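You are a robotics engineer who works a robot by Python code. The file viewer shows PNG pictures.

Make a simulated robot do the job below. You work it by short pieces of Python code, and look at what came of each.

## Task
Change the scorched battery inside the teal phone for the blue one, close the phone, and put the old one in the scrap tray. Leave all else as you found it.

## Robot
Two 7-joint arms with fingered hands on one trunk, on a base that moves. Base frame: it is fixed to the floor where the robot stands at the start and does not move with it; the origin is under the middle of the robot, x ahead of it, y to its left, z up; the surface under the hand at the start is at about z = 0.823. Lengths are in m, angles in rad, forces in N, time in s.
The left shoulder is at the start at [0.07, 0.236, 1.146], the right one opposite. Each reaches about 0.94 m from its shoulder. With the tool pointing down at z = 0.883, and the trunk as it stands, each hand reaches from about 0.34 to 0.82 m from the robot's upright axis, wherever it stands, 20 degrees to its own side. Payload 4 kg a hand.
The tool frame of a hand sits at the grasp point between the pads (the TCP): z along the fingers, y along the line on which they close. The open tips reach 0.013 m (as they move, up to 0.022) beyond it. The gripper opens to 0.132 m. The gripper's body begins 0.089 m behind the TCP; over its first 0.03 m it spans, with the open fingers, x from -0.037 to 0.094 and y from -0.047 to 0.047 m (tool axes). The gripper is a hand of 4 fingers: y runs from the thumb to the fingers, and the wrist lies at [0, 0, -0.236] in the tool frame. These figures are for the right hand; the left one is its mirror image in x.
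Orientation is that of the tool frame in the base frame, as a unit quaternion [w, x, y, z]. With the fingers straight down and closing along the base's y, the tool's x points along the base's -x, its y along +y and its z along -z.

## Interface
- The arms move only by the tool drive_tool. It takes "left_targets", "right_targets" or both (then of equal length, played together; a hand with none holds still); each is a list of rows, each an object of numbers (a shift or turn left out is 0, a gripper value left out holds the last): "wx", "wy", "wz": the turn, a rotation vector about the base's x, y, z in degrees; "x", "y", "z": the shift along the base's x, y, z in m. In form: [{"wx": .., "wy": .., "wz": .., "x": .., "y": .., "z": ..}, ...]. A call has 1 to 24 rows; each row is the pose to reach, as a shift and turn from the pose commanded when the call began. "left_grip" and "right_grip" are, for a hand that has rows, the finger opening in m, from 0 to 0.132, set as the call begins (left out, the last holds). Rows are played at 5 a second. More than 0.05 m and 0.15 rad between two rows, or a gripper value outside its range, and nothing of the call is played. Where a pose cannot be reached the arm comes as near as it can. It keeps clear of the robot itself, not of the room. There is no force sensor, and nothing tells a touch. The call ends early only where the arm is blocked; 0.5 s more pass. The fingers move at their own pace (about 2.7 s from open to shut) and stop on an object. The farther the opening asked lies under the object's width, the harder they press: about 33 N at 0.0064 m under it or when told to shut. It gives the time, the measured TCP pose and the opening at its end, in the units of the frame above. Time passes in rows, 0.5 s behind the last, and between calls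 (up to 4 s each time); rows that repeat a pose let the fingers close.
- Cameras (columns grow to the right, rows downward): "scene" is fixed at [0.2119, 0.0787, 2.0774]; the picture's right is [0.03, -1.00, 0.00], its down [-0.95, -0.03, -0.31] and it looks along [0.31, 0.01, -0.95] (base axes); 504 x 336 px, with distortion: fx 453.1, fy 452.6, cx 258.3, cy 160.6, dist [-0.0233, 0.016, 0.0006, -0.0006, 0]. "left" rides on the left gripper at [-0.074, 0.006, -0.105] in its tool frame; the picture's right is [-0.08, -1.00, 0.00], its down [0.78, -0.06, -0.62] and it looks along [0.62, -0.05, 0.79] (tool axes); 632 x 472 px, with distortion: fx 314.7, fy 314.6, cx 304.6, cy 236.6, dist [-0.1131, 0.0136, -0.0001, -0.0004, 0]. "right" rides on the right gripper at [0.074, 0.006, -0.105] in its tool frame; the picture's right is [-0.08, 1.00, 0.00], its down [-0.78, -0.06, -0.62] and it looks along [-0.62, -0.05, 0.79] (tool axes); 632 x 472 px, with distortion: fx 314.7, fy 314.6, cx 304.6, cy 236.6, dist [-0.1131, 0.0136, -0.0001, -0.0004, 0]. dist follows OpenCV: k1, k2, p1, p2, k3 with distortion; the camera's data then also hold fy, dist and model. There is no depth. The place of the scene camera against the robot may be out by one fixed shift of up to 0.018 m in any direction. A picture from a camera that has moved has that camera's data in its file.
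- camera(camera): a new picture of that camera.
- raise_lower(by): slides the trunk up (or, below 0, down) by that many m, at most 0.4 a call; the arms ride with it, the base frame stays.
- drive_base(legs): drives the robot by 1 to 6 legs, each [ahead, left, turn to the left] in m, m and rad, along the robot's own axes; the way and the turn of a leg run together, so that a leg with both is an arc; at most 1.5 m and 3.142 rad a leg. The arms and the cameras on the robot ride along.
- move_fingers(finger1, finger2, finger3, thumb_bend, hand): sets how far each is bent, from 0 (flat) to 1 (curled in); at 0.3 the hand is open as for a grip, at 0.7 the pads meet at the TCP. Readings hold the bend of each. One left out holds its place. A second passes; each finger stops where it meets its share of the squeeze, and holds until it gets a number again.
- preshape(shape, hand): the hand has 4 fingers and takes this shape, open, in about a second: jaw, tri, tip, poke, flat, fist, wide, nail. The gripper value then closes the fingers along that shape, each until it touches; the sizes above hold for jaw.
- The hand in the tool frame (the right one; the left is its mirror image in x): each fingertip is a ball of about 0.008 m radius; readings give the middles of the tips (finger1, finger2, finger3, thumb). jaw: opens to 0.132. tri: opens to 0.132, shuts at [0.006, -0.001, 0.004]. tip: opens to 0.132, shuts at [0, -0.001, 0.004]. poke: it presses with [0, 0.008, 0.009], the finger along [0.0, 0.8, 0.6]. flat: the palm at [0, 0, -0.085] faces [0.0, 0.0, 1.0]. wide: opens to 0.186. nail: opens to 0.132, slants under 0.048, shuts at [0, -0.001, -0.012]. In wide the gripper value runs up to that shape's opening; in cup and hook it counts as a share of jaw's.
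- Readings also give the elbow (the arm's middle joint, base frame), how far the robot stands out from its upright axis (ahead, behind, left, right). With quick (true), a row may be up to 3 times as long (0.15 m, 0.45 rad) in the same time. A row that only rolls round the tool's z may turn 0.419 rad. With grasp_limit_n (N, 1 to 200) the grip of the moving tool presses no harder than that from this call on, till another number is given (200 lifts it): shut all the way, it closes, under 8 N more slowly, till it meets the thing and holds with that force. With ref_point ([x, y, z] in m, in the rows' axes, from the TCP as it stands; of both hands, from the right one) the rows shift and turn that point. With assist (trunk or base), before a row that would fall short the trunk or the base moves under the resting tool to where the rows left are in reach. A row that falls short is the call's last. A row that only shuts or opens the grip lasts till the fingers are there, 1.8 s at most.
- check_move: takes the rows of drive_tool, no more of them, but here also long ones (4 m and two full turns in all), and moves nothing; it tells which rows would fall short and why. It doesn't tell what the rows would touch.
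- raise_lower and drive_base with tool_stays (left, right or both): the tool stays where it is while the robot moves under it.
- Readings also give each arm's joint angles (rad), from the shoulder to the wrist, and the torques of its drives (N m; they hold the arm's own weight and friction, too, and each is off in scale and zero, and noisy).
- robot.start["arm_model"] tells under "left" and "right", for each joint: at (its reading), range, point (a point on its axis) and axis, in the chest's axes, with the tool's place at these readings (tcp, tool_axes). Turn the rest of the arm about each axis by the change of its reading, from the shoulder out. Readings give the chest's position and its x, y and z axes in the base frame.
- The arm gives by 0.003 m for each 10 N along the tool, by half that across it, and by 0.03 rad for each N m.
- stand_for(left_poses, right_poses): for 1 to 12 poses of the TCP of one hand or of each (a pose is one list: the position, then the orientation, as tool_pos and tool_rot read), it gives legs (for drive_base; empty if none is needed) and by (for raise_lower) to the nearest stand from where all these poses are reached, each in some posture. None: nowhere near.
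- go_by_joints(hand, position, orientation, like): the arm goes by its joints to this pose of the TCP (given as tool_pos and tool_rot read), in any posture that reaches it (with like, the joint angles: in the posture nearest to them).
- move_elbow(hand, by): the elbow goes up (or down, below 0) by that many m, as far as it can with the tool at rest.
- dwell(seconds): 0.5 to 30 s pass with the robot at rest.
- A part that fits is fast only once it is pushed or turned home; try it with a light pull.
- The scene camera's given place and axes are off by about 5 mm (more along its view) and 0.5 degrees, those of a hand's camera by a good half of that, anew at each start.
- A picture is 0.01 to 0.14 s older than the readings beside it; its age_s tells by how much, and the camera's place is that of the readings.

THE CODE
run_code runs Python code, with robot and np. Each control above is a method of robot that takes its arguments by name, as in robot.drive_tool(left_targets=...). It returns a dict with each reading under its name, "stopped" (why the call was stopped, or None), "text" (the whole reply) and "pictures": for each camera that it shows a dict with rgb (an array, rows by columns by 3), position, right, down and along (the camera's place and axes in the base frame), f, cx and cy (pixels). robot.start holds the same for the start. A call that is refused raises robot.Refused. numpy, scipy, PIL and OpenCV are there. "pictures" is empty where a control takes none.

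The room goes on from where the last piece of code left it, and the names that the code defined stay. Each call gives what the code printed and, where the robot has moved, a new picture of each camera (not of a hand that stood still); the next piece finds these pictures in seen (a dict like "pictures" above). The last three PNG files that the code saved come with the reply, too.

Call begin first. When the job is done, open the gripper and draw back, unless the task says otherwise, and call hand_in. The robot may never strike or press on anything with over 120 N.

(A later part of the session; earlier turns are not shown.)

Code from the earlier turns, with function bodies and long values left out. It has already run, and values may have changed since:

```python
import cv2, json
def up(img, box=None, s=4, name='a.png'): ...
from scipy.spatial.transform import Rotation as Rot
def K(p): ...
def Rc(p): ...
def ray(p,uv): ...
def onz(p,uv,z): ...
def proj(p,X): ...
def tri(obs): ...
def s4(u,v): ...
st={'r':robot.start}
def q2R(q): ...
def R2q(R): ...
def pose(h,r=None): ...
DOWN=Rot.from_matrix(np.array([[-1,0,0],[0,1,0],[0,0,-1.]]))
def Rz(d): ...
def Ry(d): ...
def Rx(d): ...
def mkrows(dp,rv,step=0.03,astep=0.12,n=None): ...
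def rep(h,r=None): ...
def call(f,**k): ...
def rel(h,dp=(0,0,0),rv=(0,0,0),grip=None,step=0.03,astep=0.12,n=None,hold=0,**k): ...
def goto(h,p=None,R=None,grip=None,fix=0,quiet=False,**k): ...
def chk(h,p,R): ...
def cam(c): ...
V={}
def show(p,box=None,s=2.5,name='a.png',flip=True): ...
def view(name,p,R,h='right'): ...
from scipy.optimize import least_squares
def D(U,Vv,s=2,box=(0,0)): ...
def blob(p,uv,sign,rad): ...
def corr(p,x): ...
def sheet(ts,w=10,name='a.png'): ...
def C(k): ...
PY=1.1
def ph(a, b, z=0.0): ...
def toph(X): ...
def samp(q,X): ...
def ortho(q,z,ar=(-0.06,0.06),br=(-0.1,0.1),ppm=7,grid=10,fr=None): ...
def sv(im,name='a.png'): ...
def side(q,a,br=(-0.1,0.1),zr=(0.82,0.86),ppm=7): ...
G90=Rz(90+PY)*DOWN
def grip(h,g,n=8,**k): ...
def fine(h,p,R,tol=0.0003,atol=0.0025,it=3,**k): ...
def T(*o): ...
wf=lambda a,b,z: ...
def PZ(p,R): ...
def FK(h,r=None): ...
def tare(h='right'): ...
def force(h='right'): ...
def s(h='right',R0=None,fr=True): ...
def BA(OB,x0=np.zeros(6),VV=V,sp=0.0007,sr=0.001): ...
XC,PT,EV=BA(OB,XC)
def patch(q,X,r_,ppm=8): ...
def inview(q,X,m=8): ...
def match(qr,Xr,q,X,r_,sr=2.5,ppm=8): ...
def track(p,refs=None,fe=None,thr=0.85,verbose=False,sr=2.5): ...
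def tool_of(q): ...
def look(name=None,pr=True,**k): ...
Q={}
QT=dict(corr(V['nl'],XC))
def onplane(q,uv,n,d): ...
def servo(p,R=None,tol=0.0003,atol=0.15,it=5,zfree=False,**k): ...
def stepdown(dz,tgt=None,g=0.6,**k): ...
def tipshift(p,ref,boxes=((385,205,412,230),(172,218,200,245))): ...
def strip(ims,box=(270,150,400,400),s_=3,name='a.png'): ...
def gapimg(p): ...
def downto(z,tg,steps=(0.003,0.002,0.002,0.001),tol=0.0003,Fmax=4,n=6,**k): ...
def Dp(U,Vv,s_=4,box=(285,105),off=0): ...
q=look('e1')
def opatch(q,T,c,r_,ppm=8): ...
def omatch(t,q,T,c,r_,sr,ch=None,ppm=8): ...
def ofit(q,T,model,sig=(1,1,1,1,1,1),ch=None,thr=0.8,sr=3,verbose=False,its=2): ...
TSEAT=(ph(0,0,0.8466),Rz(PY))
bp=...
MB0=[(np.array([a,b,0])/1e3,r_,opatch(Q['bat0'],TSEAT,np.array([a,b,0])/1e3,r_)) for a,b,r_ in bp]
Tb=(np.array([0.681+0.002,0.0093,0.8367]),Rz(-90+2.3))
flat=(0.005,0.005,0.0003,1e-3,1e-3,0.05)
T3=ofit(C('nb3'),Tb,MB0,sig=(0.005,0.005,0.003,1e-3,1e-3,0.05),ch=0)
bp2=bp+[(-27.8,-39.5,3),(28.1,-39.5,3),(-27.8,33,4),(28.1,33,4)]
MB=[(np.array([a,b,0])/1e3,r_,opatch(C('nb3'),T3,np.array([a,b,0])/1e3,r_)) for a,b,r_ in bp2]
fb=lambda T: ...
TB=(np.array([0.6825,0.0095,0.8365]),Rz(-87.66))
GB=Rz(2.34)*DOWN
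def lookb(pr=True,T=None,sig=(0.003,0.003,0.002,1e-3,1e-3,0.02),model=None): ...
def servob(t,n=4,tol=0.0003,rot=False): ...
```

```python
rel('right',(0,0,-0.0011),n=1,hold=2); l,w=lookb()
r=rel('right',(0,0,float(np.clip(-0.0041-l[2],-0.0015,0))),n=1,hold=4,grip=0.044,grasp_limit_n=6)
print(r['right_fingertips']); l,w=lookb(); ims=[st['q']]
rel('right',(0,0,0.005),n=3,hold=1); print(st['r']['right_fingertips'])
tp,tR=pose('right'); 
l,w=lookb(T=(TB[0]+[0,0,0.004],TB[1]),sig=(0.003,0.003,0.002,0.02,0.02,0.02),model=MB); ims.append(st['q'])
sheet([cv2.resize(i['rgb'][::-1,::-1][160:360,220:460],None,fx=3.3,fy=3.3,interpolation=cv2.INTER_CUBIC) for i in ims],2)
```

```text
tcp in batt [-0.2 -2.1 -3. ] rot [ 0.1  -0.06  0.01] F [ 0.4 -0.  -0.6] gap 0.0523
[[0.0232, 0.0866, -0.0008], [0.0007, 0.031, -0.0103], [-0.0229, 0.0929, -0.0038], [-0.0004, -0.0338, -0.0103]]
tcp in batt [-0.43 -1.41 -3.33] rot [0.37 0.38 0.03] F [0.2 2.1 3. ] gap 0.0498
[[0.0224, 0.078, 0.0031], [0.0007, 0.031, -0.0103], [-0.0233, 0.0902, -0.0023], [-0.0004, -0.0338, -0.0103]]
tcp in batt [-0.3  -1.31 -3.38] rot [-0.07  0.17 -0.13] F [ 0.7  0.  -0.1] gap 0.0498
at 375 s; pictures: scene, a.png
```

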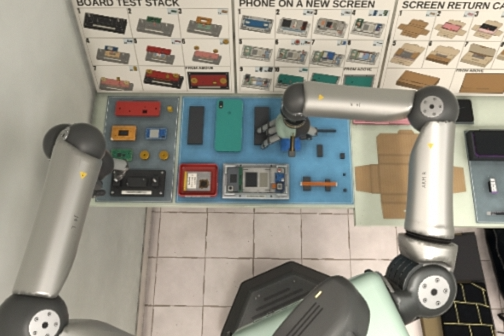

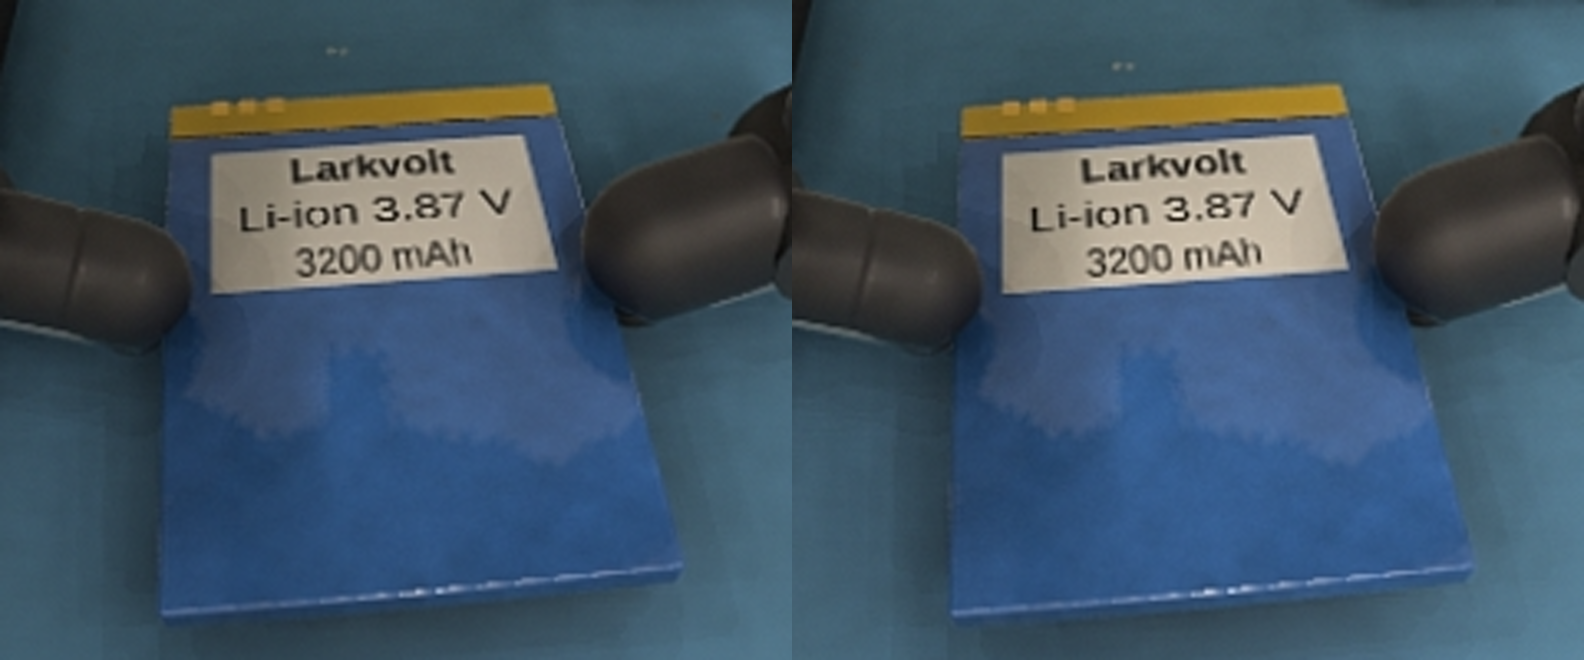

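```python
rel('right',(0,0,0.01),n=4,hold=1); call('dwell',seconds=3)
def inhand(p,T0_,model,ch=0,sig=(0.003,0.003,0.002,0.03,0.03,0.03),verbose=False,**k):
    q=dict(QT); q['rgb']=p['rgb']; return ofit(q,T0_,model,sig=sig,ch=ch,verbose=verbose,**k)
RH=(Rz(90)*DOWN).inv()
TH=(RH.apply([0.0003,0.0013,0.0034]),RH)
TH=inhand(cam('right'),TH,MB,verbose=True); print(TH[0]*1000,(TH[1]*RH.inv()).as_rotvec(degrees=True))
rel('right',(0,0,0.02),n=5)
goto('right',ph(0,-0.0015,0.868),G90,step=0.008,astep=0.07,hold=2)
q=look('c1'); TH=inhand(q,TH,MB,verbose=True); print(TH[0]*1000,(TH[1]*RH.inv()).as_rotvec(degrees=True)); print(st['r']['right_fingertips'])
show(q,(160,100,500,400),4)
```

```text
n 14 of 15 res [0.13 0.23 0.28 0.36 0.04 0.07 0.17 0.06 0.07 0.15 0.13 0.28 0.4  0.05]
[-1.5685 -0.2286 -2.9924] [ 0.3644 -0.3596  0.1281]
right pos [0.5526 0.107  0.8697] rv(deg, from DOWN) [ 0.25  0.38 90.65] gap 0.0477 stopped None
seen ph [  0.62   0.53 869.5 ] rot [-0.06  0.41 -0.4 ] n 9 | read [ -0.1   0.1 869.7]
n 11 of 15 res [0.07 0.19 0.27 0.05 0.07 0.05 0.2  0.12 0.01 0.07 0.07]
[-1.546  -0.6058 -3.4888] [-0.8823 -0.1295 -0.1059]
[[0.0231, 0.0772, 0.0042], [0.0007, 0.031, -0.0103], [-0.0229, 0.0871, -0.0013], [-0.0004, -0.0338, -0.0103]]
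at 386 s; pictures: scene, right, a.png
```

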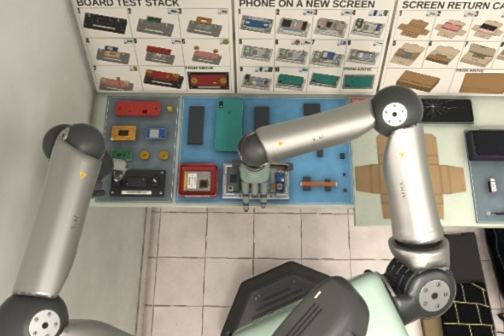

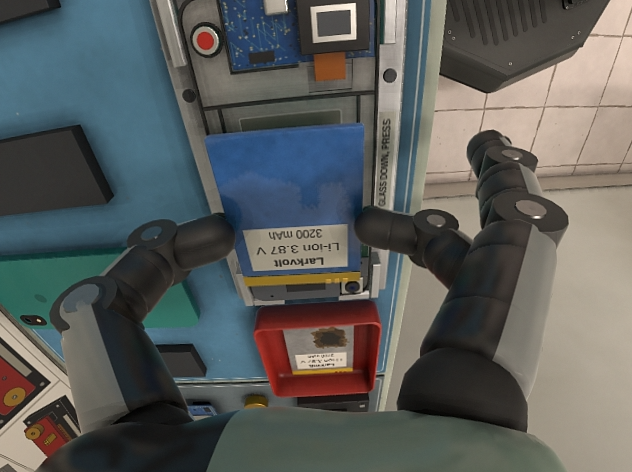

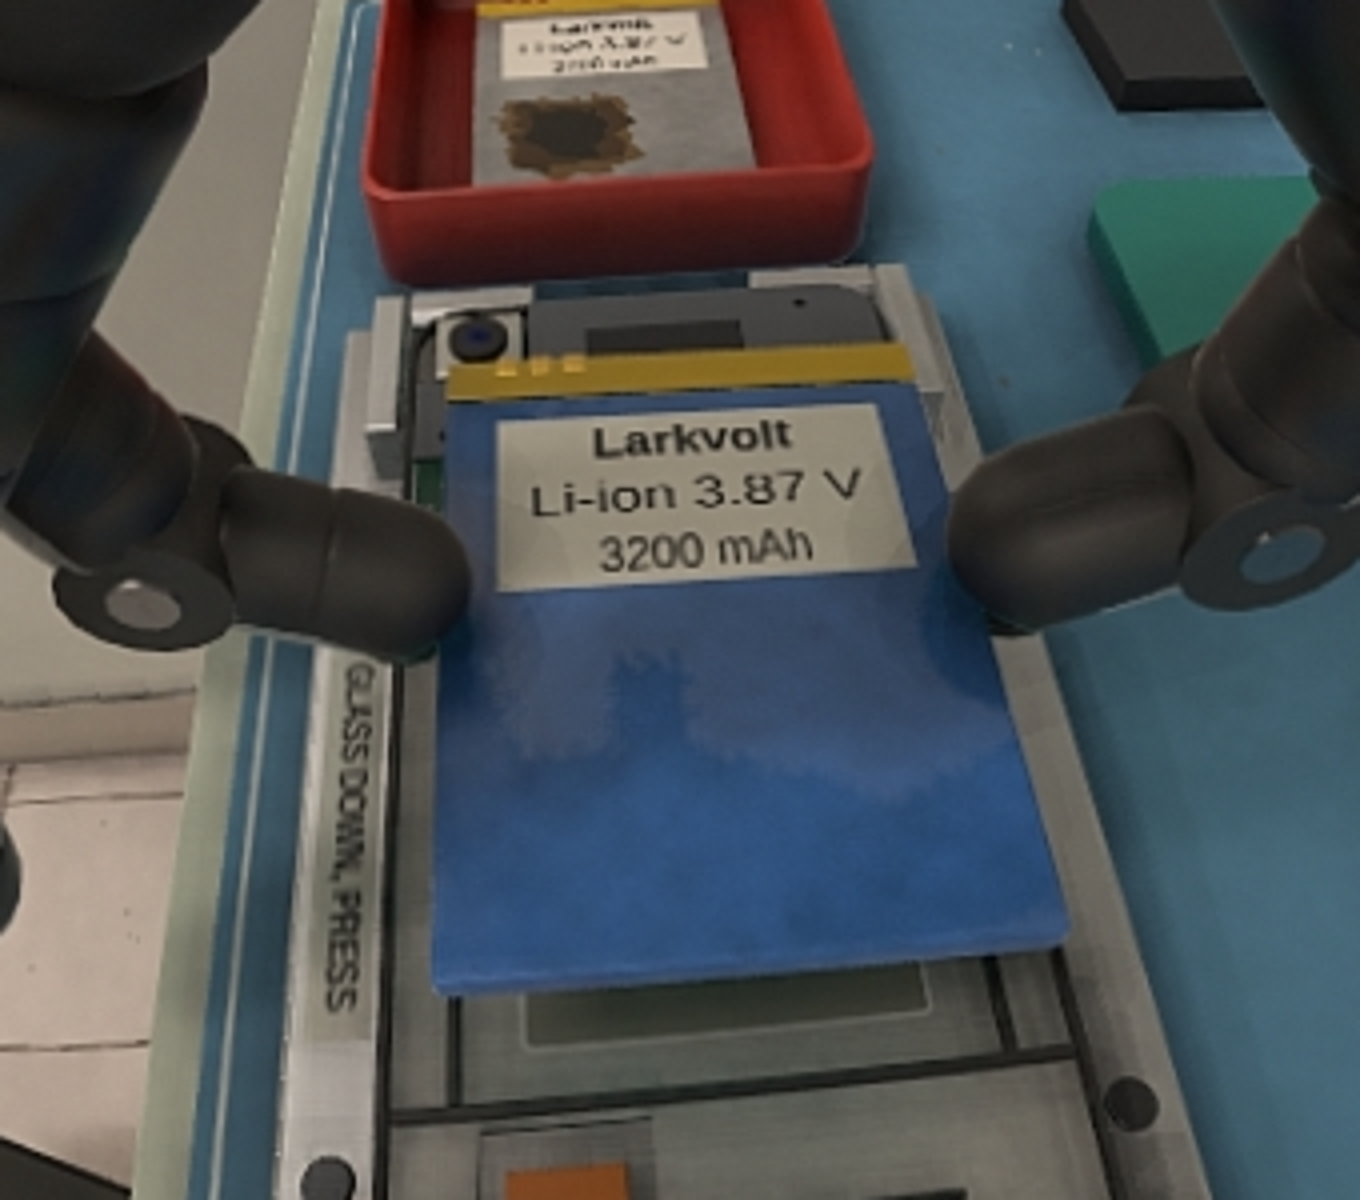

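```python
def bat_err(q,pr=True,sig=(0.002,0.002,0.001,0.01,0.01,0.02)):
    global TH
    TH=inhand(q,TH,MB0,sig=sig); tp,tR=tool_of(q)
    o=tp+tR.apply(TH[0]); R=tR*TH[1]
    c=toph(o+R.apply([0,-0.002,0]))-np.array([0,-0.002,0.8466]); w=(R*TSEAT[1].inv()).as_rotvec(degrees=True)
    if pr: print('batt err mm',np.round(c*1000,2),'deg',np.round(w,2),'tool z',round(tp[2]*1000,2),'n',q.get('n'),'F',np.round(force(),1),'gap',st['r']['right_finger_gap'])
    return c,w
THs=TH; print('old, seated:'); bat_err(Q['b1']); TH=THs
goto('right',ph(0,-0.0015,0.853),G90,step=0.004,hold=2); tare()
for i in range(5):
    q=look(pr=False); c,w=bat_err(q); e=np.array([0,0,0.0035])-c
    if np.abs(e[:2]).max()<0.00025 and abs(e[2])<0.0006 and abs(w[2])<0.15 and np.abs(w[:2]).max()<0.5: break
    g=0.9 if i==0 else 0.6
    rel('right',Rz(PY).apply(e)*g,-np.radians(w)*np.array([0.5,0.5,1])*g,n=2 if i==0 else 1,hold=2)
st['q']=q
show(q,(160,130,500,360),4.5)
```

```text
old, seated:
batt err mm [ 0.02  0.05 -0.16] deg [0.02 0.24 0.11] tool z 843.08 n 15 F [-0.   0.4  1.6] gap 0.0477
right pos [0.5533 0.1055 0.8516] rv(deg, from DOWN) [-0.26  0.13 91.3 ] gap 0.0477 stopped None
batt err mm [1.84 0.57 8.42] deg [-0.13  0.85  0.16] tool z 851.5 n 15 F [-0. -0. -0.] gap 0.0477
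batt err mm [-0.41 -0.02  3.77] deg [-0.31  0.12  0.2 ] tool z 846.94 n 15 F [-0.4  0.3 -1.2] gap 0.0494
batt err mm [-1.71  0.16  4.81] deg [ 0.36 -0.55  0.27] tool z 847.18 n 14 F [-0.5  0.2  0.7] gap 0.049
batt err mm [ 0.02 -0.79  3.78] deg [ 0.37 -0.79  0.18] tool z 846.16 n 15 F [-0.1  0.6 -2.5] gap 0.049
batt err mm [-0.37  0.31  4.01] deg [ 0.38 -0.79  0.13] tool z 846.38 n 15 F [-0.2 -0.  -1.4] gap 0.049
at 391 s; pictures: scene, right, a.png
```

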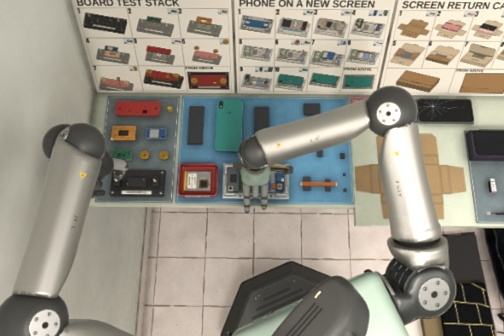

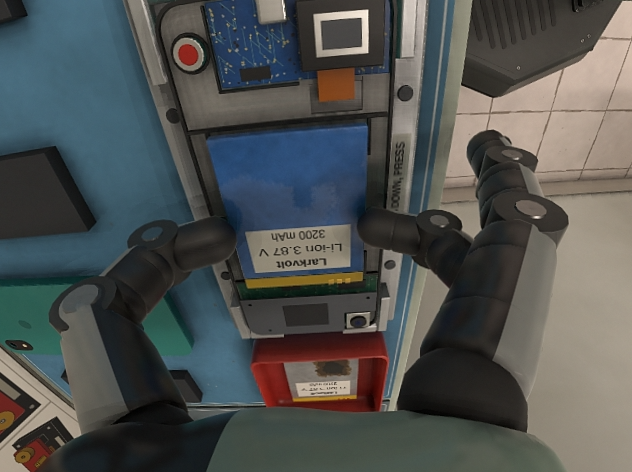

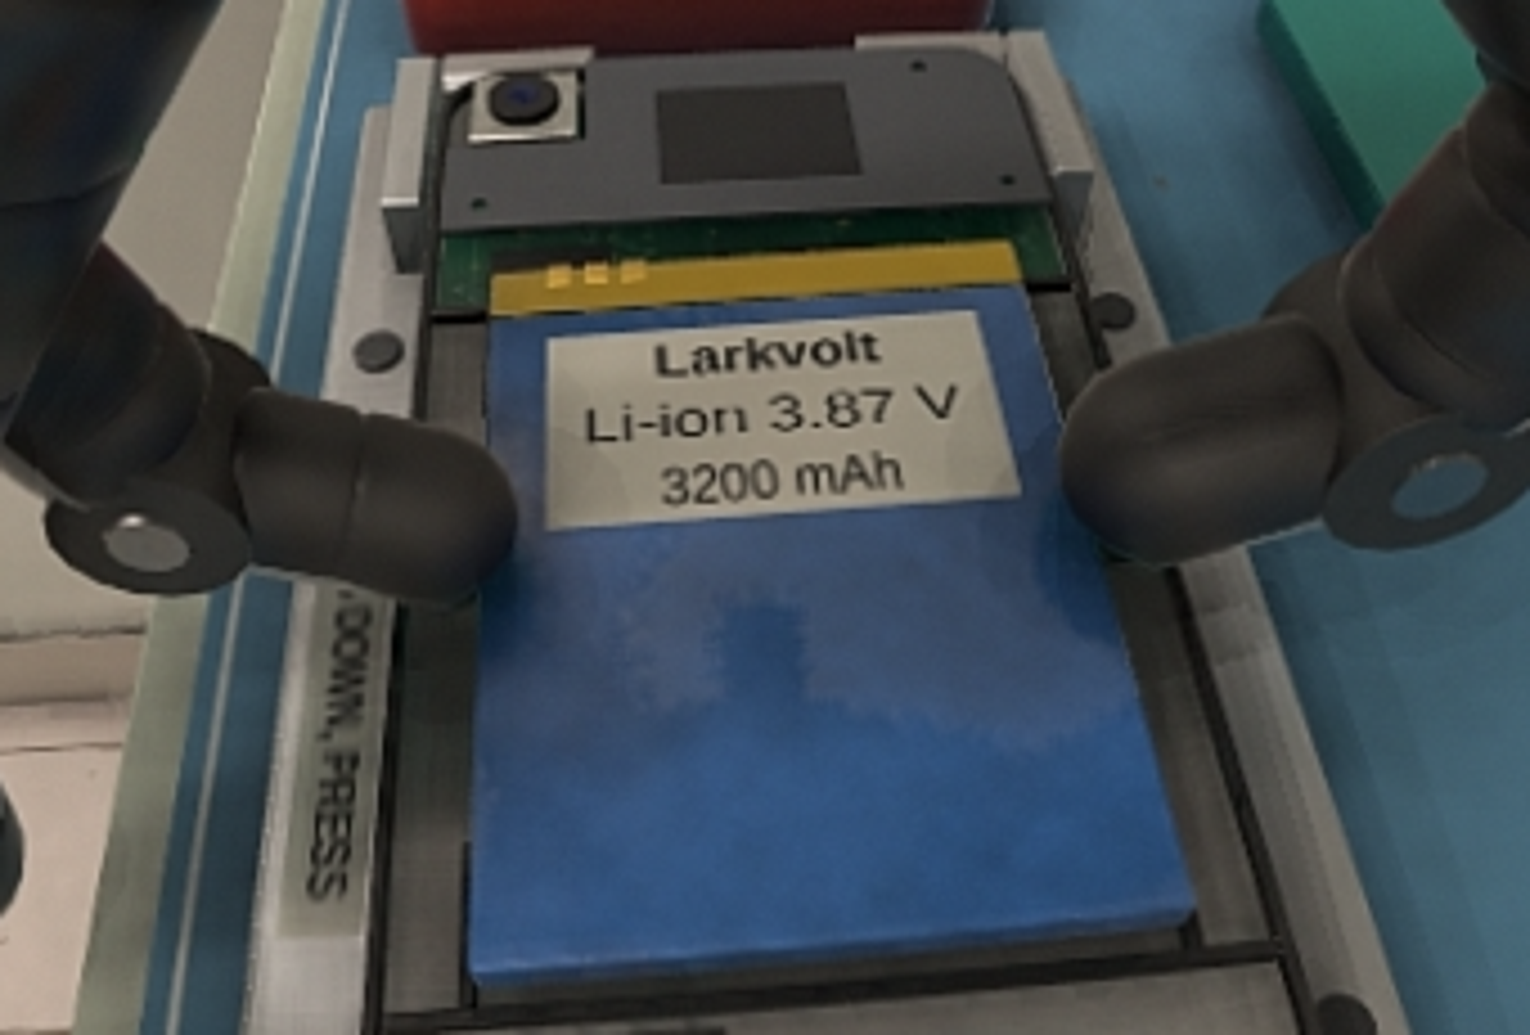

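```python
def bstep(dz,g=0.6,ex=(0,0),rot=(0,0,0)):
    global c,w
    d=np.r_[np.clip(-c[:2]*g,-0.0007,0.0007)+np.array(ex),dz]
    rel('right',Rz(PY).apply(d),np.radians(rot),n=1,hold=2); st['q']=look(pr=False); c,w=bat_err(st['q'])
for dz in (-0.0012,-0.001,-0.001,-0.001,-0.0007,-0.0007):
    bstep(dz)
    if force()[2]>3.5: break
show(st['q'],(160,130,500,360),4.5)
```

```text
batt err mm [-0.17  0.1   2.21] deg [-0.19 -0.32 -0.36] tool z 844.56 n 15 F [-0.2  0.3 -1.2] gap 0.049
batt err mm [0.39 0.03 1.28] deg [-0.18 -0.28 -0.34] tool z 843.6 n 15 F [-1.1  0.2 -0. ] gap 0.0489
batt err mm [ 0.4  -0.26  0.79] deg [-0.45  0.25 -0.27] tool z 842.96 n 15 F [-0.3  2.1 -0.2] gap 0.0489
batt err mm [ 0.18 -0.43  0.33] deg [-0.31  0.54 -0.19] tool z 842.23 n 15 F [-0.1  1.1 -0.1] gap 0.0489
batt err mm [ 0.07 -0.36 -0.01] deg [-0.05  0.48 -0.23] tool z 841.85 n 15 F [0.2 0.4 1.1] gap 0.0488
batt err mm [ 0.33 -0.26 -0.16] deg [ 0.06  0.27 -0.14] tool z 841.61 n 15 F [-0.6  0.7  0.5] gap 0.0488
at 395 s; pictures: scene, right, a.png
```

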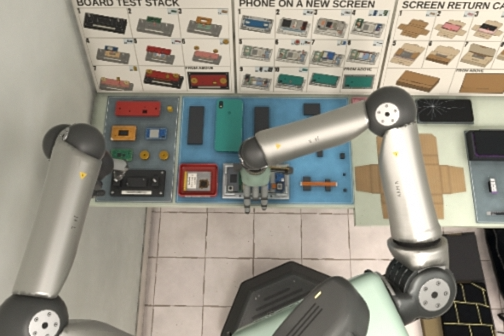

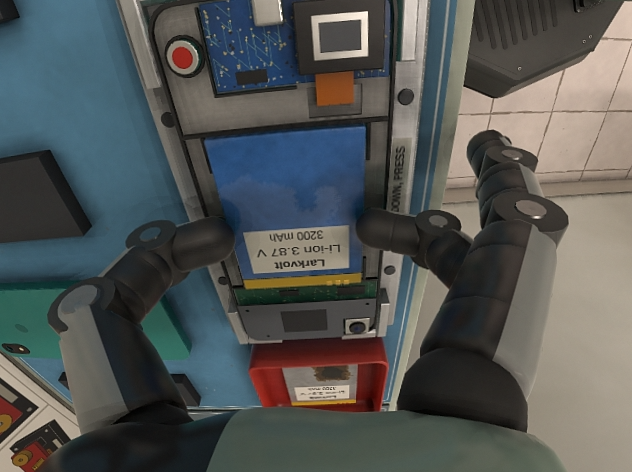

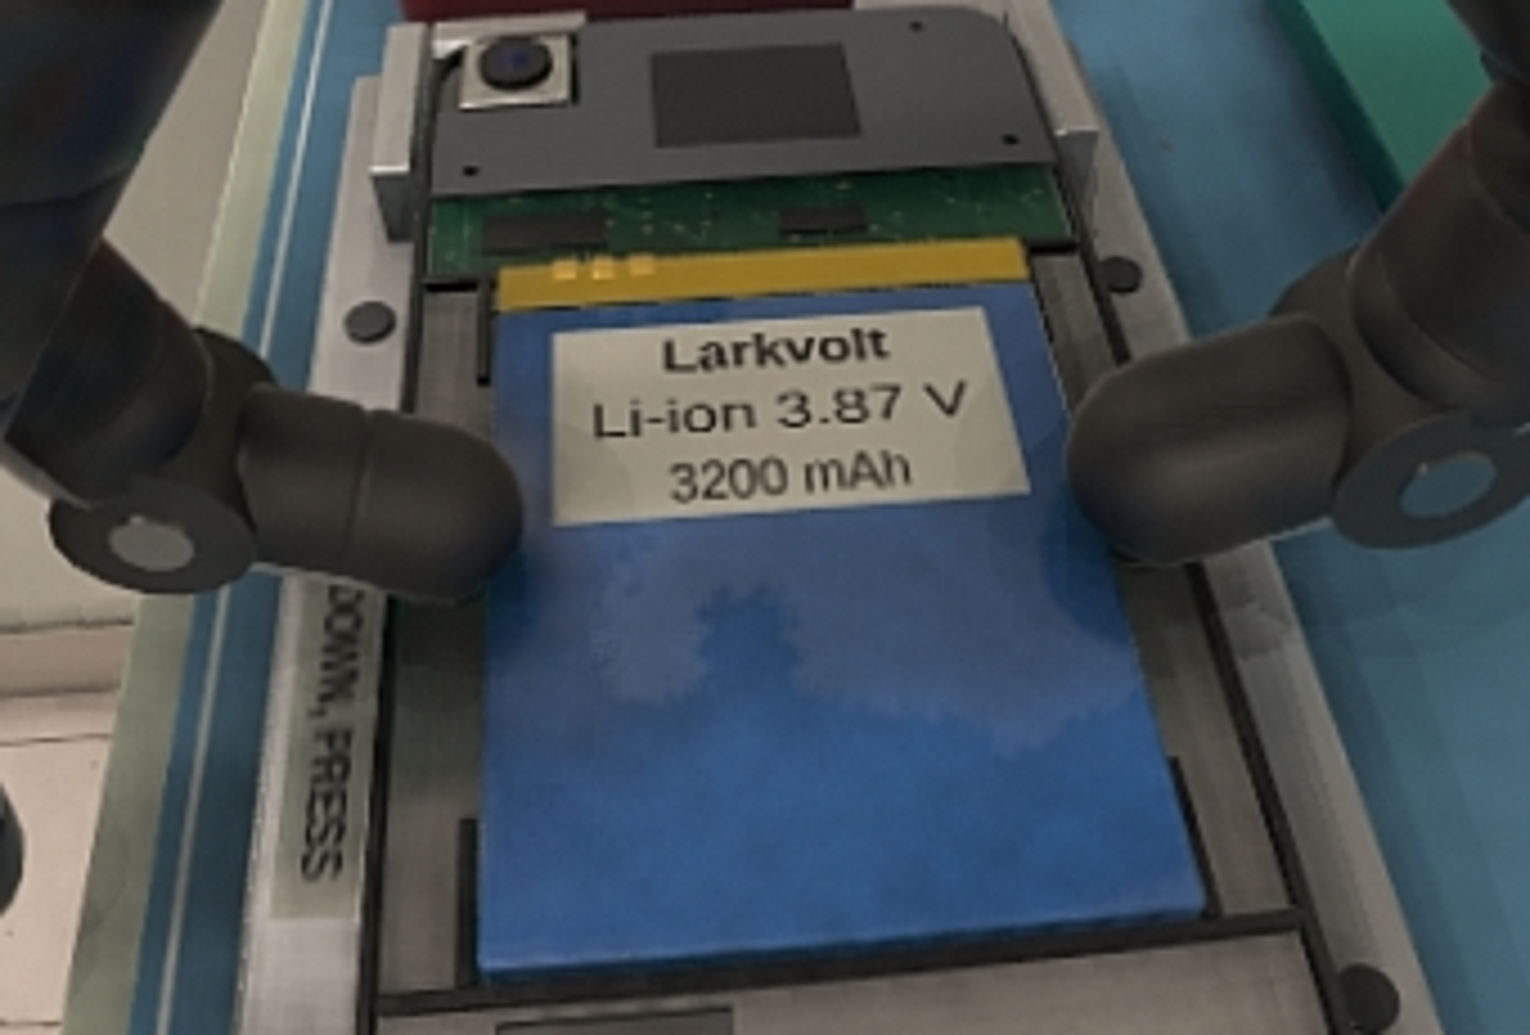

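```python
bstep(-0.0008,g=0.3)
rel('right',(0,0,0.003),n=2,hold=3,grip=0.053); print(st['r']['right_finger_gap'],force())
rel('right',(0,0,0.019),n=5,hold=2); q=look('c2')
def bat_seat(q):
    T_=ofit(q,TSEAT,MB0,sig=(0.002,0.002,0.001,0.02,0.02,0.02),ch=0)
    print('battery',np.round((toph(T_[0]+T_[1].apply([0,-0.002,0]))-[0,-0.002,0.8466])*1000,2),np.round((T_[1]*TSEAT[1].inv()).as_rotvec(degrees=True),2))
bat_seat(q)
sv(np.vstack([ortho(x,0.8466,ar=(-0.04,0.04),br=(-0.088,0.088),ppm=8) for x in (q,Q['bat0'])]))
```

```text
batt err mm [ 0.2   0.41 -0.21] deg [ 0.04  0.13 -0.28] tool z 841.6 n 15 F [ 0.6 -0.8  0.8] gap 0.0488
0.0513 [-0.3639  1.1309 -0.5812]
seen ph [  0.81  -0.68 862.1 ] rot [-0.37  0.1  -0.44] n 14 | read [ -0.3  -2.1 862.6]
battery [ 0.37  0.47 -0.16] [-0.13  0.18 -0.26]
at 399 s; pictures: scene, right, a.png
```

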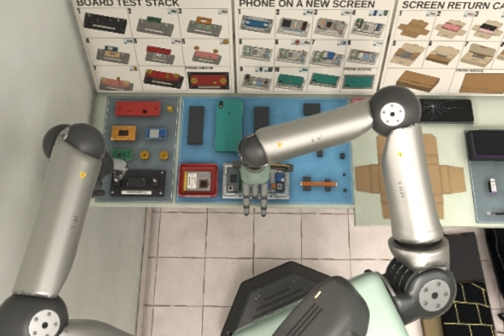

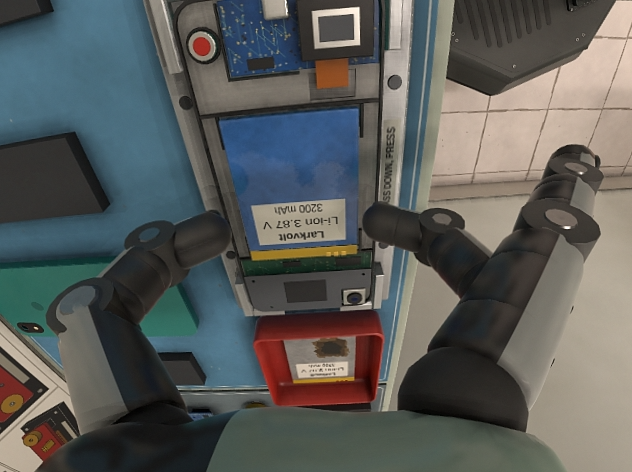

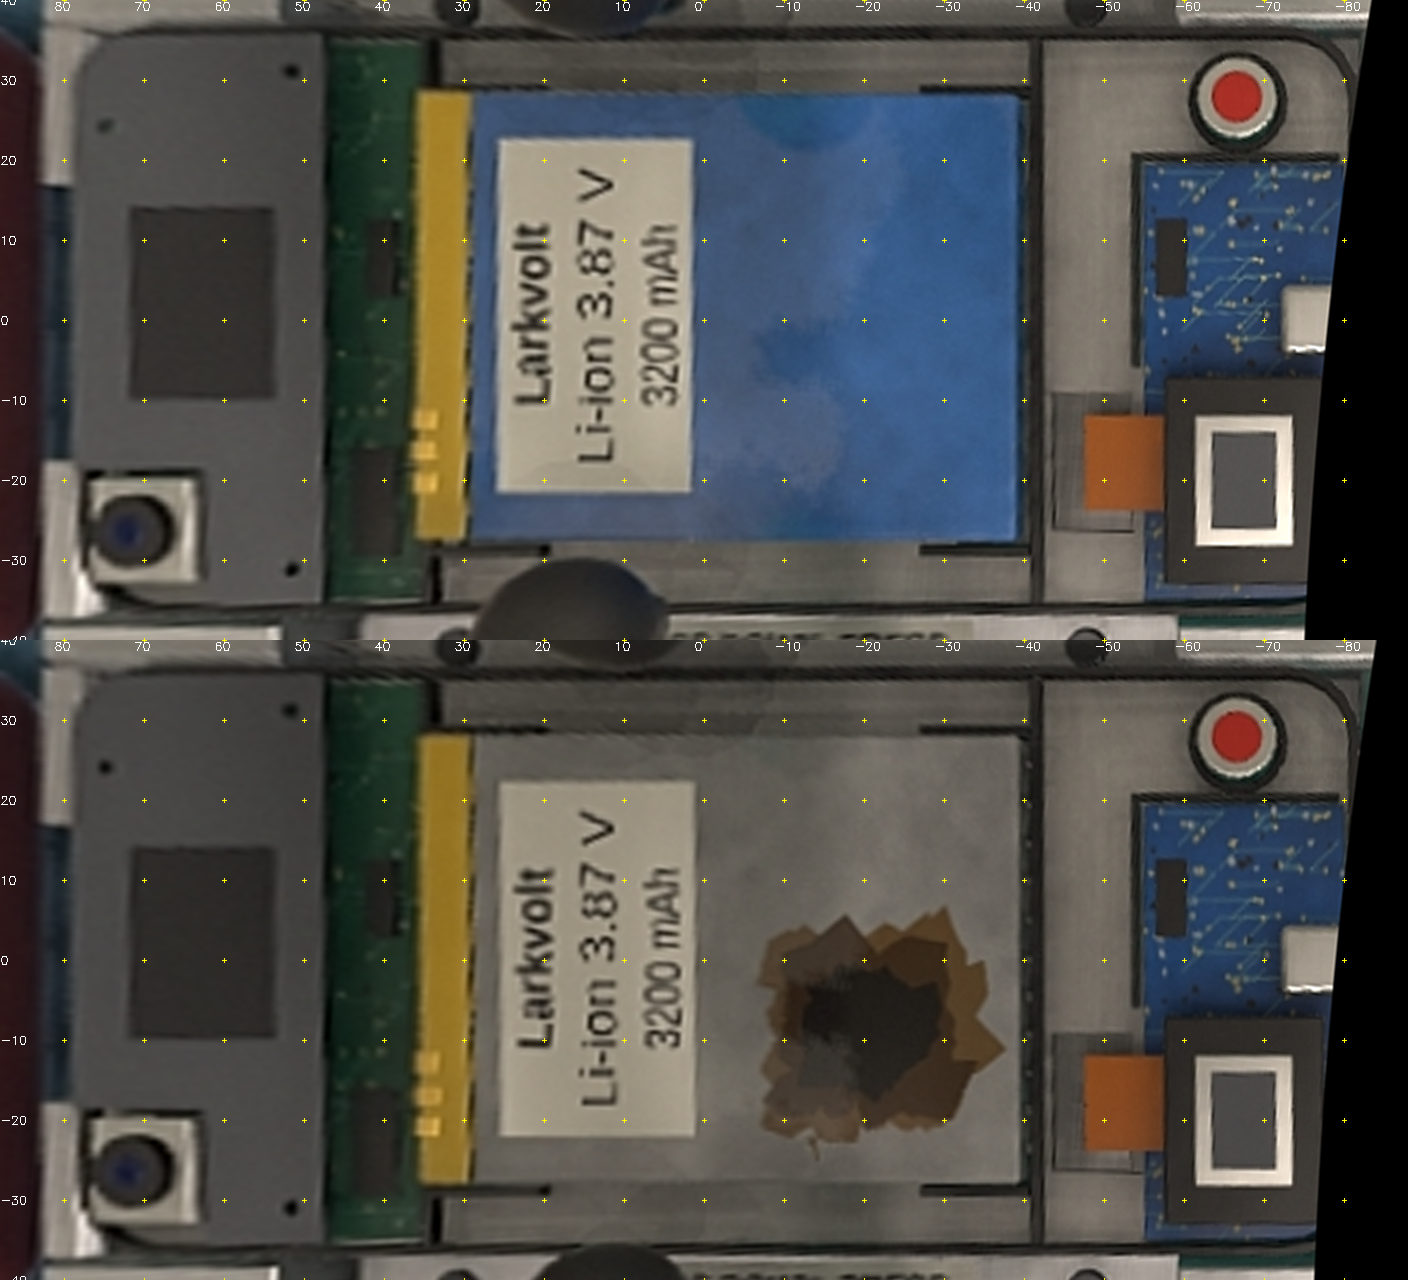

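```python
rel('right',(0,0,0.015),n=2)
call('preshape',shape='jaw',hand='right'); grip('right',0.022,n=12,grasp_limit_n=20)
tg=ph(0,-0.002,0.865)
q=servo(tg,G90,it=2,tol=0.0006,atol=0.4); tare(); st['q']=q
for dz in (-0.002,-0.0015,-0.0015,-0.0015,-0.0015,-0.0015,-0.0015,-0.0015):
    F=stepdown(dz)
    if F[2]>13: break
call('dwell',seconds=1); print(force())
show(st['q'],(160,130,500,360),3.5,'b.png')
rel('right',(0,0,0.02),n=5,hold=1); grip('right',0.07,n=5); q=look('c3'); bat_seat(q)
sv(ortho(q,0.8466,ar=(-0.04,0.04),br=(-0.088,0.088),ppm=8))
```

```text
grip 0.022 gap 0.0228 tips [[0.0229, 0.0182, 0.0043], [0.0007, 0.0188, 0.0046], [-0.0221, 0.0196, 0.005], [-0.0005, -0.0204, 0.0021]] [0.64, 0.64, 0.63, 0.63]
servo 2 ph [  0.03  -1.83 864.76] rot [0.1  0.08 0.05] n 12
ph [ -0.43  -1.97 863.9 ] rot [0.12 0.15 0.07] n 12 F [ 0.3  0.3 -0.4] tips [18.8  4.6] [-20.4   2.1]
ph [  0.27  -1.93 862.02] rot [0.12 0.11 0.07] n 12 F [ 0.3  0.6 -0.7] tips [18.8  4.6] [-20.4   2.1]
ph [ -0.22  -1.82 861.14] rot [0.1  0.12 0.09] n 12 F [-0.2  0.1  1.9] tips [18.8  4.6] [-20.4   2.1]
ph [  0.18  -1.73 861.18] rot [ 0.23 -0.1   0.01] n 12 F [ 0.9 -0.3  7.1] tips [18.8  4.6] [-20.1   4.3]
ph [  0.17  -1.7  860.98] rot [ 0.24 -0.09  0.01] n 12 F [ 0.5 -0.7  9.7] tips [18.8  4.6] [-20.2   3.4]
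ph [  0.11  -1.69 860.96] rot [ 0.19 -0.06 -0.  ] n 12 F [ 0.5 -1.6 12.3] tips [18.8  4.6] [-20.2   3.4]
ph [  0.04  -1.66 861.13] rot [ 0.21 -0.14 -0.01] n 12 F [-0.7 -2.6 16.1] tips [18.8  4.6] [-21.1   4.6]
[ 0.2095 -2.4714 17.3434]
grip 0.07 gap 0.069 tips [[0.023, 0.0437, 0.0055], [0.0007, 0.0431, 0.0048], [-0.0232, 0.0423, 0.0048], [0.0011, -0.045, 0.0041]] [0.49, 0.49, 0.49, 0.49]
seen ph [ -0.38  -1.77 873.63] rot [ 0.06 -0.12 -0.01] n 14 | read [ -0.5  -1.4 874.2]
battery [0.33 0.41 0.01] [-0.22 -0.06 -0.28]
at 417 s; pictures: scene, right, b.png, a.png
```

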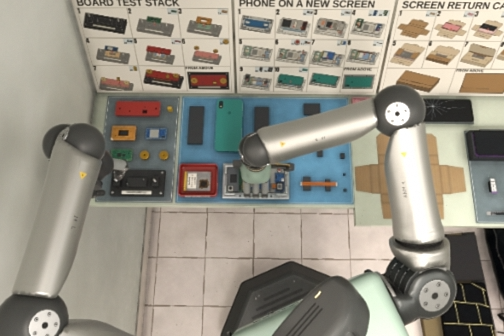

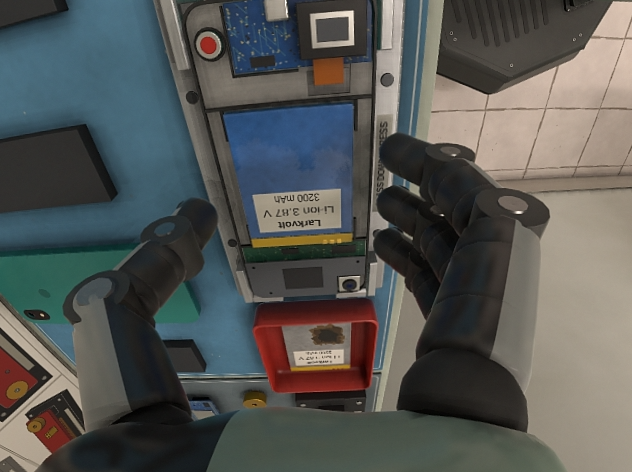

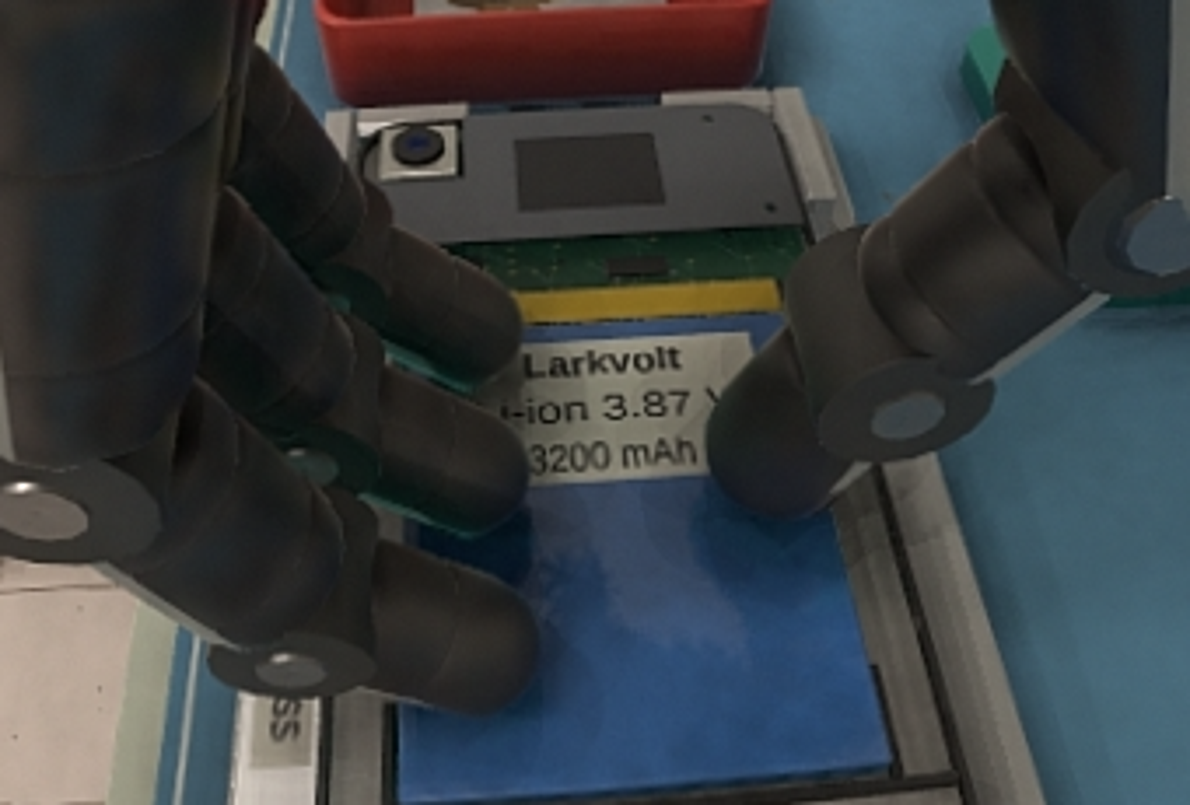

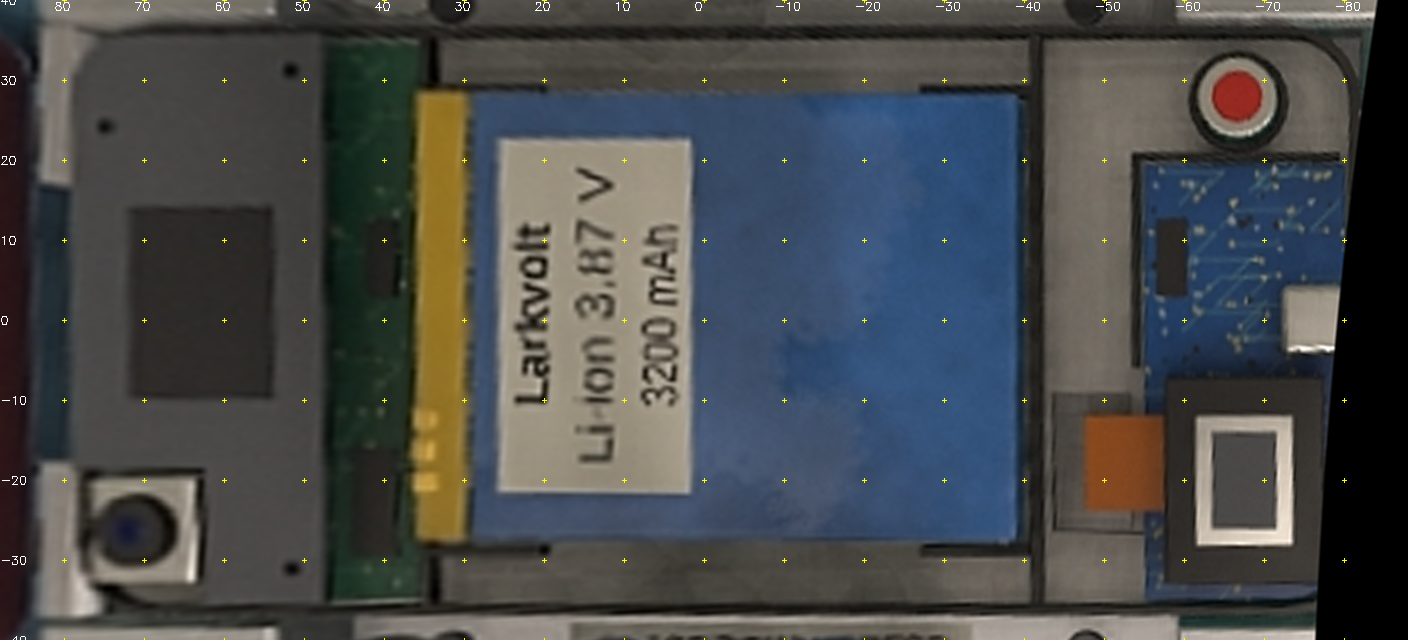

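```python
def flex_fit(q,T,skip=(),its=2,verbose=False):
    """T=(centre, Rot) guess of the strip's top face; returns refined T (in-plane only) and the orange length"""
    for it in range(its):
        ppm=10; a=np.arange(-11*ppm,11*ppm+1)/ppm; b=np.arange(-58*ppm,58*ppm+1)/ppm
        B,A=np.meshgrid(b,a); X=T[1].apply(np.stack([A,B,0*A],-1).reshape(-1,3)/1e3)+T[0]
        im=samp(q,X.reshape(A.shape+(3,))).astype(float)
        o=cv2.GaussianBlur(im[...,0]-im[...,2],(0,0),2)
        on=cv2.GaussianBlur((im[...,0]-im[...,2])/(im.sum(-1)+30),(0,0),2)
        pts=[]
        for bb in np.arange(-46,47,2.0):
            if any(lo<bb<hi for lo,hi in skip): continue
            j=int((bb+58)*ppm); pr=o[:,j-8:j+9].mean(1); g=np.gradient(pr)
            i0=np.argmax(g[10:111])+10; i1=np.argmin(g[110:211])+110
            cen=lambda i,sg:(np.clip(sg*g[i-7:i+8],0,None)**2@a[i-7:i+8])/(np.clip(sg*g[i-7:i+8],0,None)**2).sum()
            e0,e1=cen(i0,1),cen(i1,-1)
            if abs(e1-e0-10)<0.9 and on[(i0+i1)//2,j]>0.13: pts.append((bb,(e0+e1)/2,e1-e0))
        pts=np.array(pts)
        k=least_squares(lambda k:k[0]+k[1]*pts[:,0]-pts[:,1],[0,0],loss='cauchy',f_scale=0.1).x
        ends=[]
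        for sg in (-1,1):
            i=int((k[0]+k[1]*sg*48+11)*ppm); pr=o[i-25:i+26].mean(0); g=np.gradient(pr)*(-sg)
            lo,hi=int((sg*48.3-7+58)*ppm),int((sg*48.3+7+58)*ppm); j=np.argmax(g[lo:hi])+lo
            wv=np.clip(g[j-8:j+9],0,None)**2; ends.append(wv@b[j-8:j+9]/wv.sum())
        db=ends[0]+48.3
        T=(T[0]+T[1].apply([(k[0]+k[1]*db)/1e3,db/1e3,0]),T[1]*Rz(-np.degrees(np.arctan(k[1]))))
    if verbose: print('n',len(pts),'width',np.round(np.polyval(np.polyfit(pts[:,0],pts[:,2],1),[-48,48]),2),'orange len',round(ends[1]-ends[0],2))
    return T,ends[1]-ends[0]
TF0=(ph(0.0082,-0.0076,0.8473),Rz(PY))
def flex_rep(T,label=''):
    n=toph(T[0]+T[1].apply([0,-0.0503,0]))*1000; f=toph(T[0]+T[1].apply([0,0.0503,0]))*1000
    print(label,'near plug',np.round(n,2),'far plug',np.round(f,2)); return n,f
for nm,qq,sk in (('o1',C('o1'),()),('o2',C('o2'),()),('o3',C('o3'),()),('o4',C('o4'),()),('o8',C('o8'),()),('x1',Q['x1'],((-5,25),))):
    T_,L_=flex_fit(qq,TF0,skip=sk,verbose=True); flex_rep(T_,nm)
goto('right',(0.548,-0.114,0.875),G90,step=0.02,hold=1)
call('preshape',shape='nail',hand='right'); grip('right',0.013,n=14)
goto('right',(0.548,-0.114,0.845),G90,step=0.01,hold=2)
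q=corr(cam('right'),XC)
TP=(np.array([0.549,-0.074,0.8333]),Rz(PY))
TP,L_=flex_fit(q,TP,verbose=True); print(TP[0],TP[1].as_rotvec(degrees=True))
sv(ortho(q,0,ar=(-0.03,0.03),br=(-0.07,0.07),ppm=10,fr=fb(TP)))
```

```text
n 45 width [10.13 10.  ] orange len 96.99
o1 near plug [  8.24 -57.77 847.3 ] far plug [  8.16  42.83 847.3 ]
n 44 width [10.09 10.03] orange len 96.74
o2 near plug [  8.19 -57.86 847.3 ] far plug [  8.25  42.74 847.3 ]
n 44 width [10.13  9.99] orange len 96.87
o3 near plug [  8.19 -58.02 847.3 ] far plug [  8.14  42.58 847.3 ]
n 44 width [10.24 10.17] orange len 96.95
o4 near plug [  8.14 -58.06 847.3 ] far plug [  8.25  42.54 847.3 ]
n 43 width [10.27 10.01] orange len 101.07
o8 near plug [  8.31 -62.1  847.3 ] far plug [  8.06  38.5  847.3 ]
n 30 width [10.05 10.12] orange len 97.03
x1 near plug [  8.29 -57.94 847.3 ] far plug [  8.17  42.66 847.3 ]
right pos [ 0.5496 -0.1142  0.8749] rv(deg, from DOWN) [-0.   -0.13 90.97] gap 0.0691 stopped None
grip 0.013 gap 0.0122 tips [[0.0229, 0.1022, -0.0121], [0.0008, 0.0133, -0.0112], [-0.0226, 0.1031, -0.0132], [-0.0002, -0.0164, -0.0118]] [0.01, 0.72, 0.01, 0.56]
right pos [ 0.5471 -0.114   0.8449] rv(deg, from DOWN) [ 0.13  0.13 91.62] gap 0.0122 stopped None
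n 47 width [10.07 10.12] orange len 95.59
[ 0.5481 -0.0724  0.8333] [0.     0.     0.9173]
at 428 s; pictures: scene, right, a.png
```

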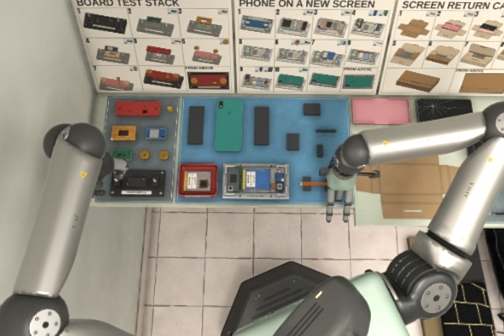

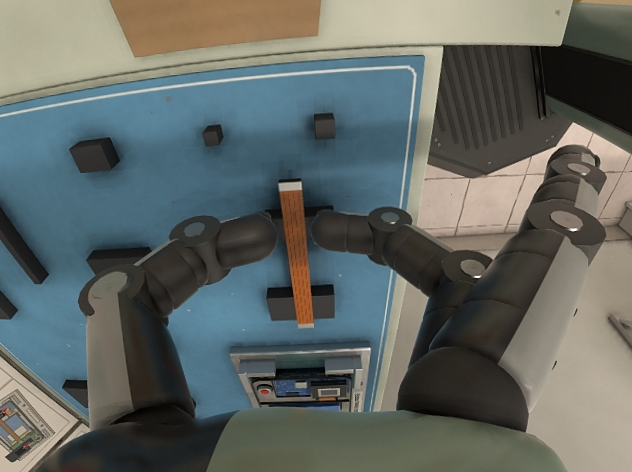

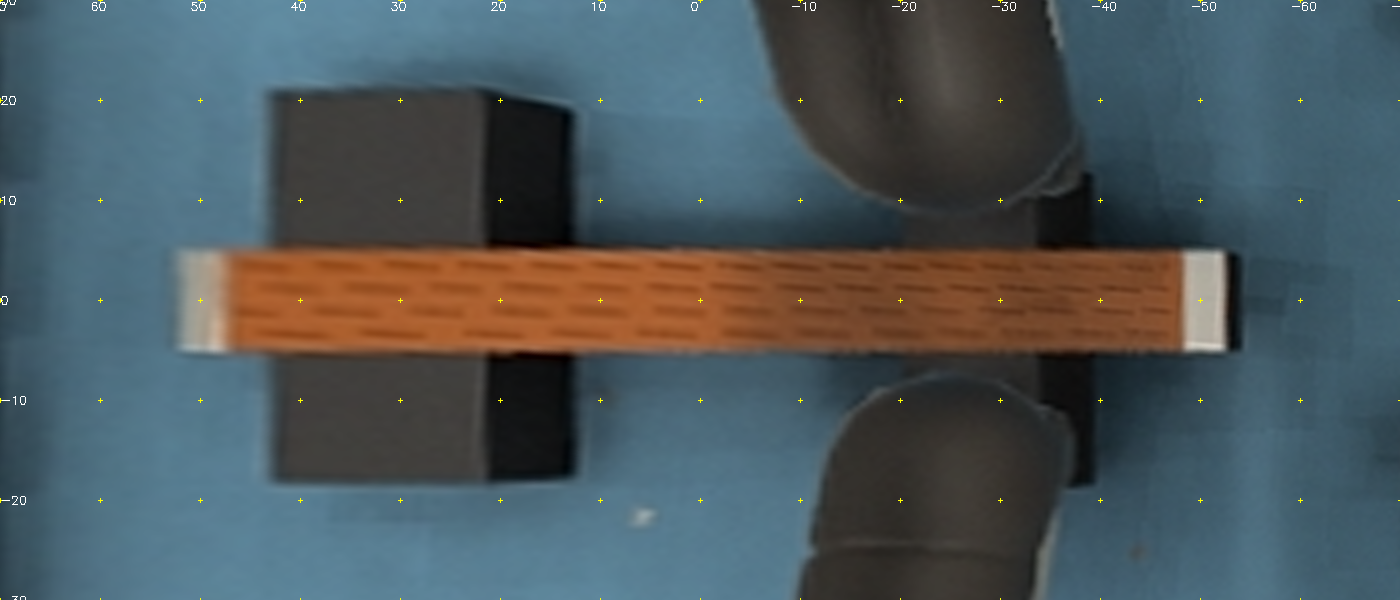

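```python
def lookf(pr=True):
    q=corr(cam('right'),XC); tp,tR=tool_of(q); tp2,_=pose('right')
    z=(tp[2]+tp2[2])/2; q['position']=q['position']+[0,0,z-tp[2]]; tp[2]=z
    T_,L_=flex_fit(q,TP); l=T_[1].inv().apply(tp-T_[0]); w=(T_[1].inv()*tR*(Rz(90)*DOWN).inv()).as_rotvec(degrees=True)
    if pr: print('tcp in strip',np.round(l*1000,2),'z',round(z*1000,1),'rot',np.round(w,2),'len',round(L_,1),'F',np.round(force(),1))
    st['q']=q; return l,w
tare()
for zt,n in ((0.836,2),(0.830,1),(0.8272,3)):
    for i in range(n):
        l,w=lookf(); e=np.array([-0.0004,-0.041,zt-0.8333])-l
        if np.abs(e).max()<0.0005 and zt<0.829: break
        rel('right',TP[1].apply(e)*(1 if i==0 else 0.6),-np.radians(w)*(0.7 if zt>0.835 else 0),n=1+int(np.linalg.norm(e)/0.003),hold=2)
l,w=lookf()
strip([st['q'],V['park0']],(230,105,430,330),3.8)
```

```text
tcp in strip [ -2.03 -42.15  11.48] z 844.8 rot [0.02 0.11 0.7 ] len 95.7 F [-0. -0. -0.]
tcp in strip [ -1.11 -39.86   2.78] z 836.1 rot [0.09 0.05 0.22] len 95.4 F [-0.9 -0.5  0.4]
tcp in strip [ -0.17 -40.93   2.55] z 835.8 rot [0.12 0.11 0.21] len 96.1 F [-0.5 -0.2 -0.4]
tcp in strip [ -0.13 -41.39  -2.23] z 831.1 rot [0.07 0.11 0.21] len 96.6 F [-0.2 -0.5 -0.1]
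tcp in strip [ -0.66 -41.7   -6.05] z 827.3 rot [-0.03  0.15  0.18] len 96.6 F [-0.4  0.2 -1.1]
tcp in strip [ -0.71 -41.52  -5.95] z 827.4 rot [-0.03  0.14  0.22] len 96.1 F [-0.8 -0.5 -0.3]
tcp in strip [ -0.72 -41.53  -5.95] z 827.4 rot [-0.03  0.14  0.21] len 96.1 F [-0.4 -0.1  0.9]
at 433 s; pictures: scene, right, a.png
```

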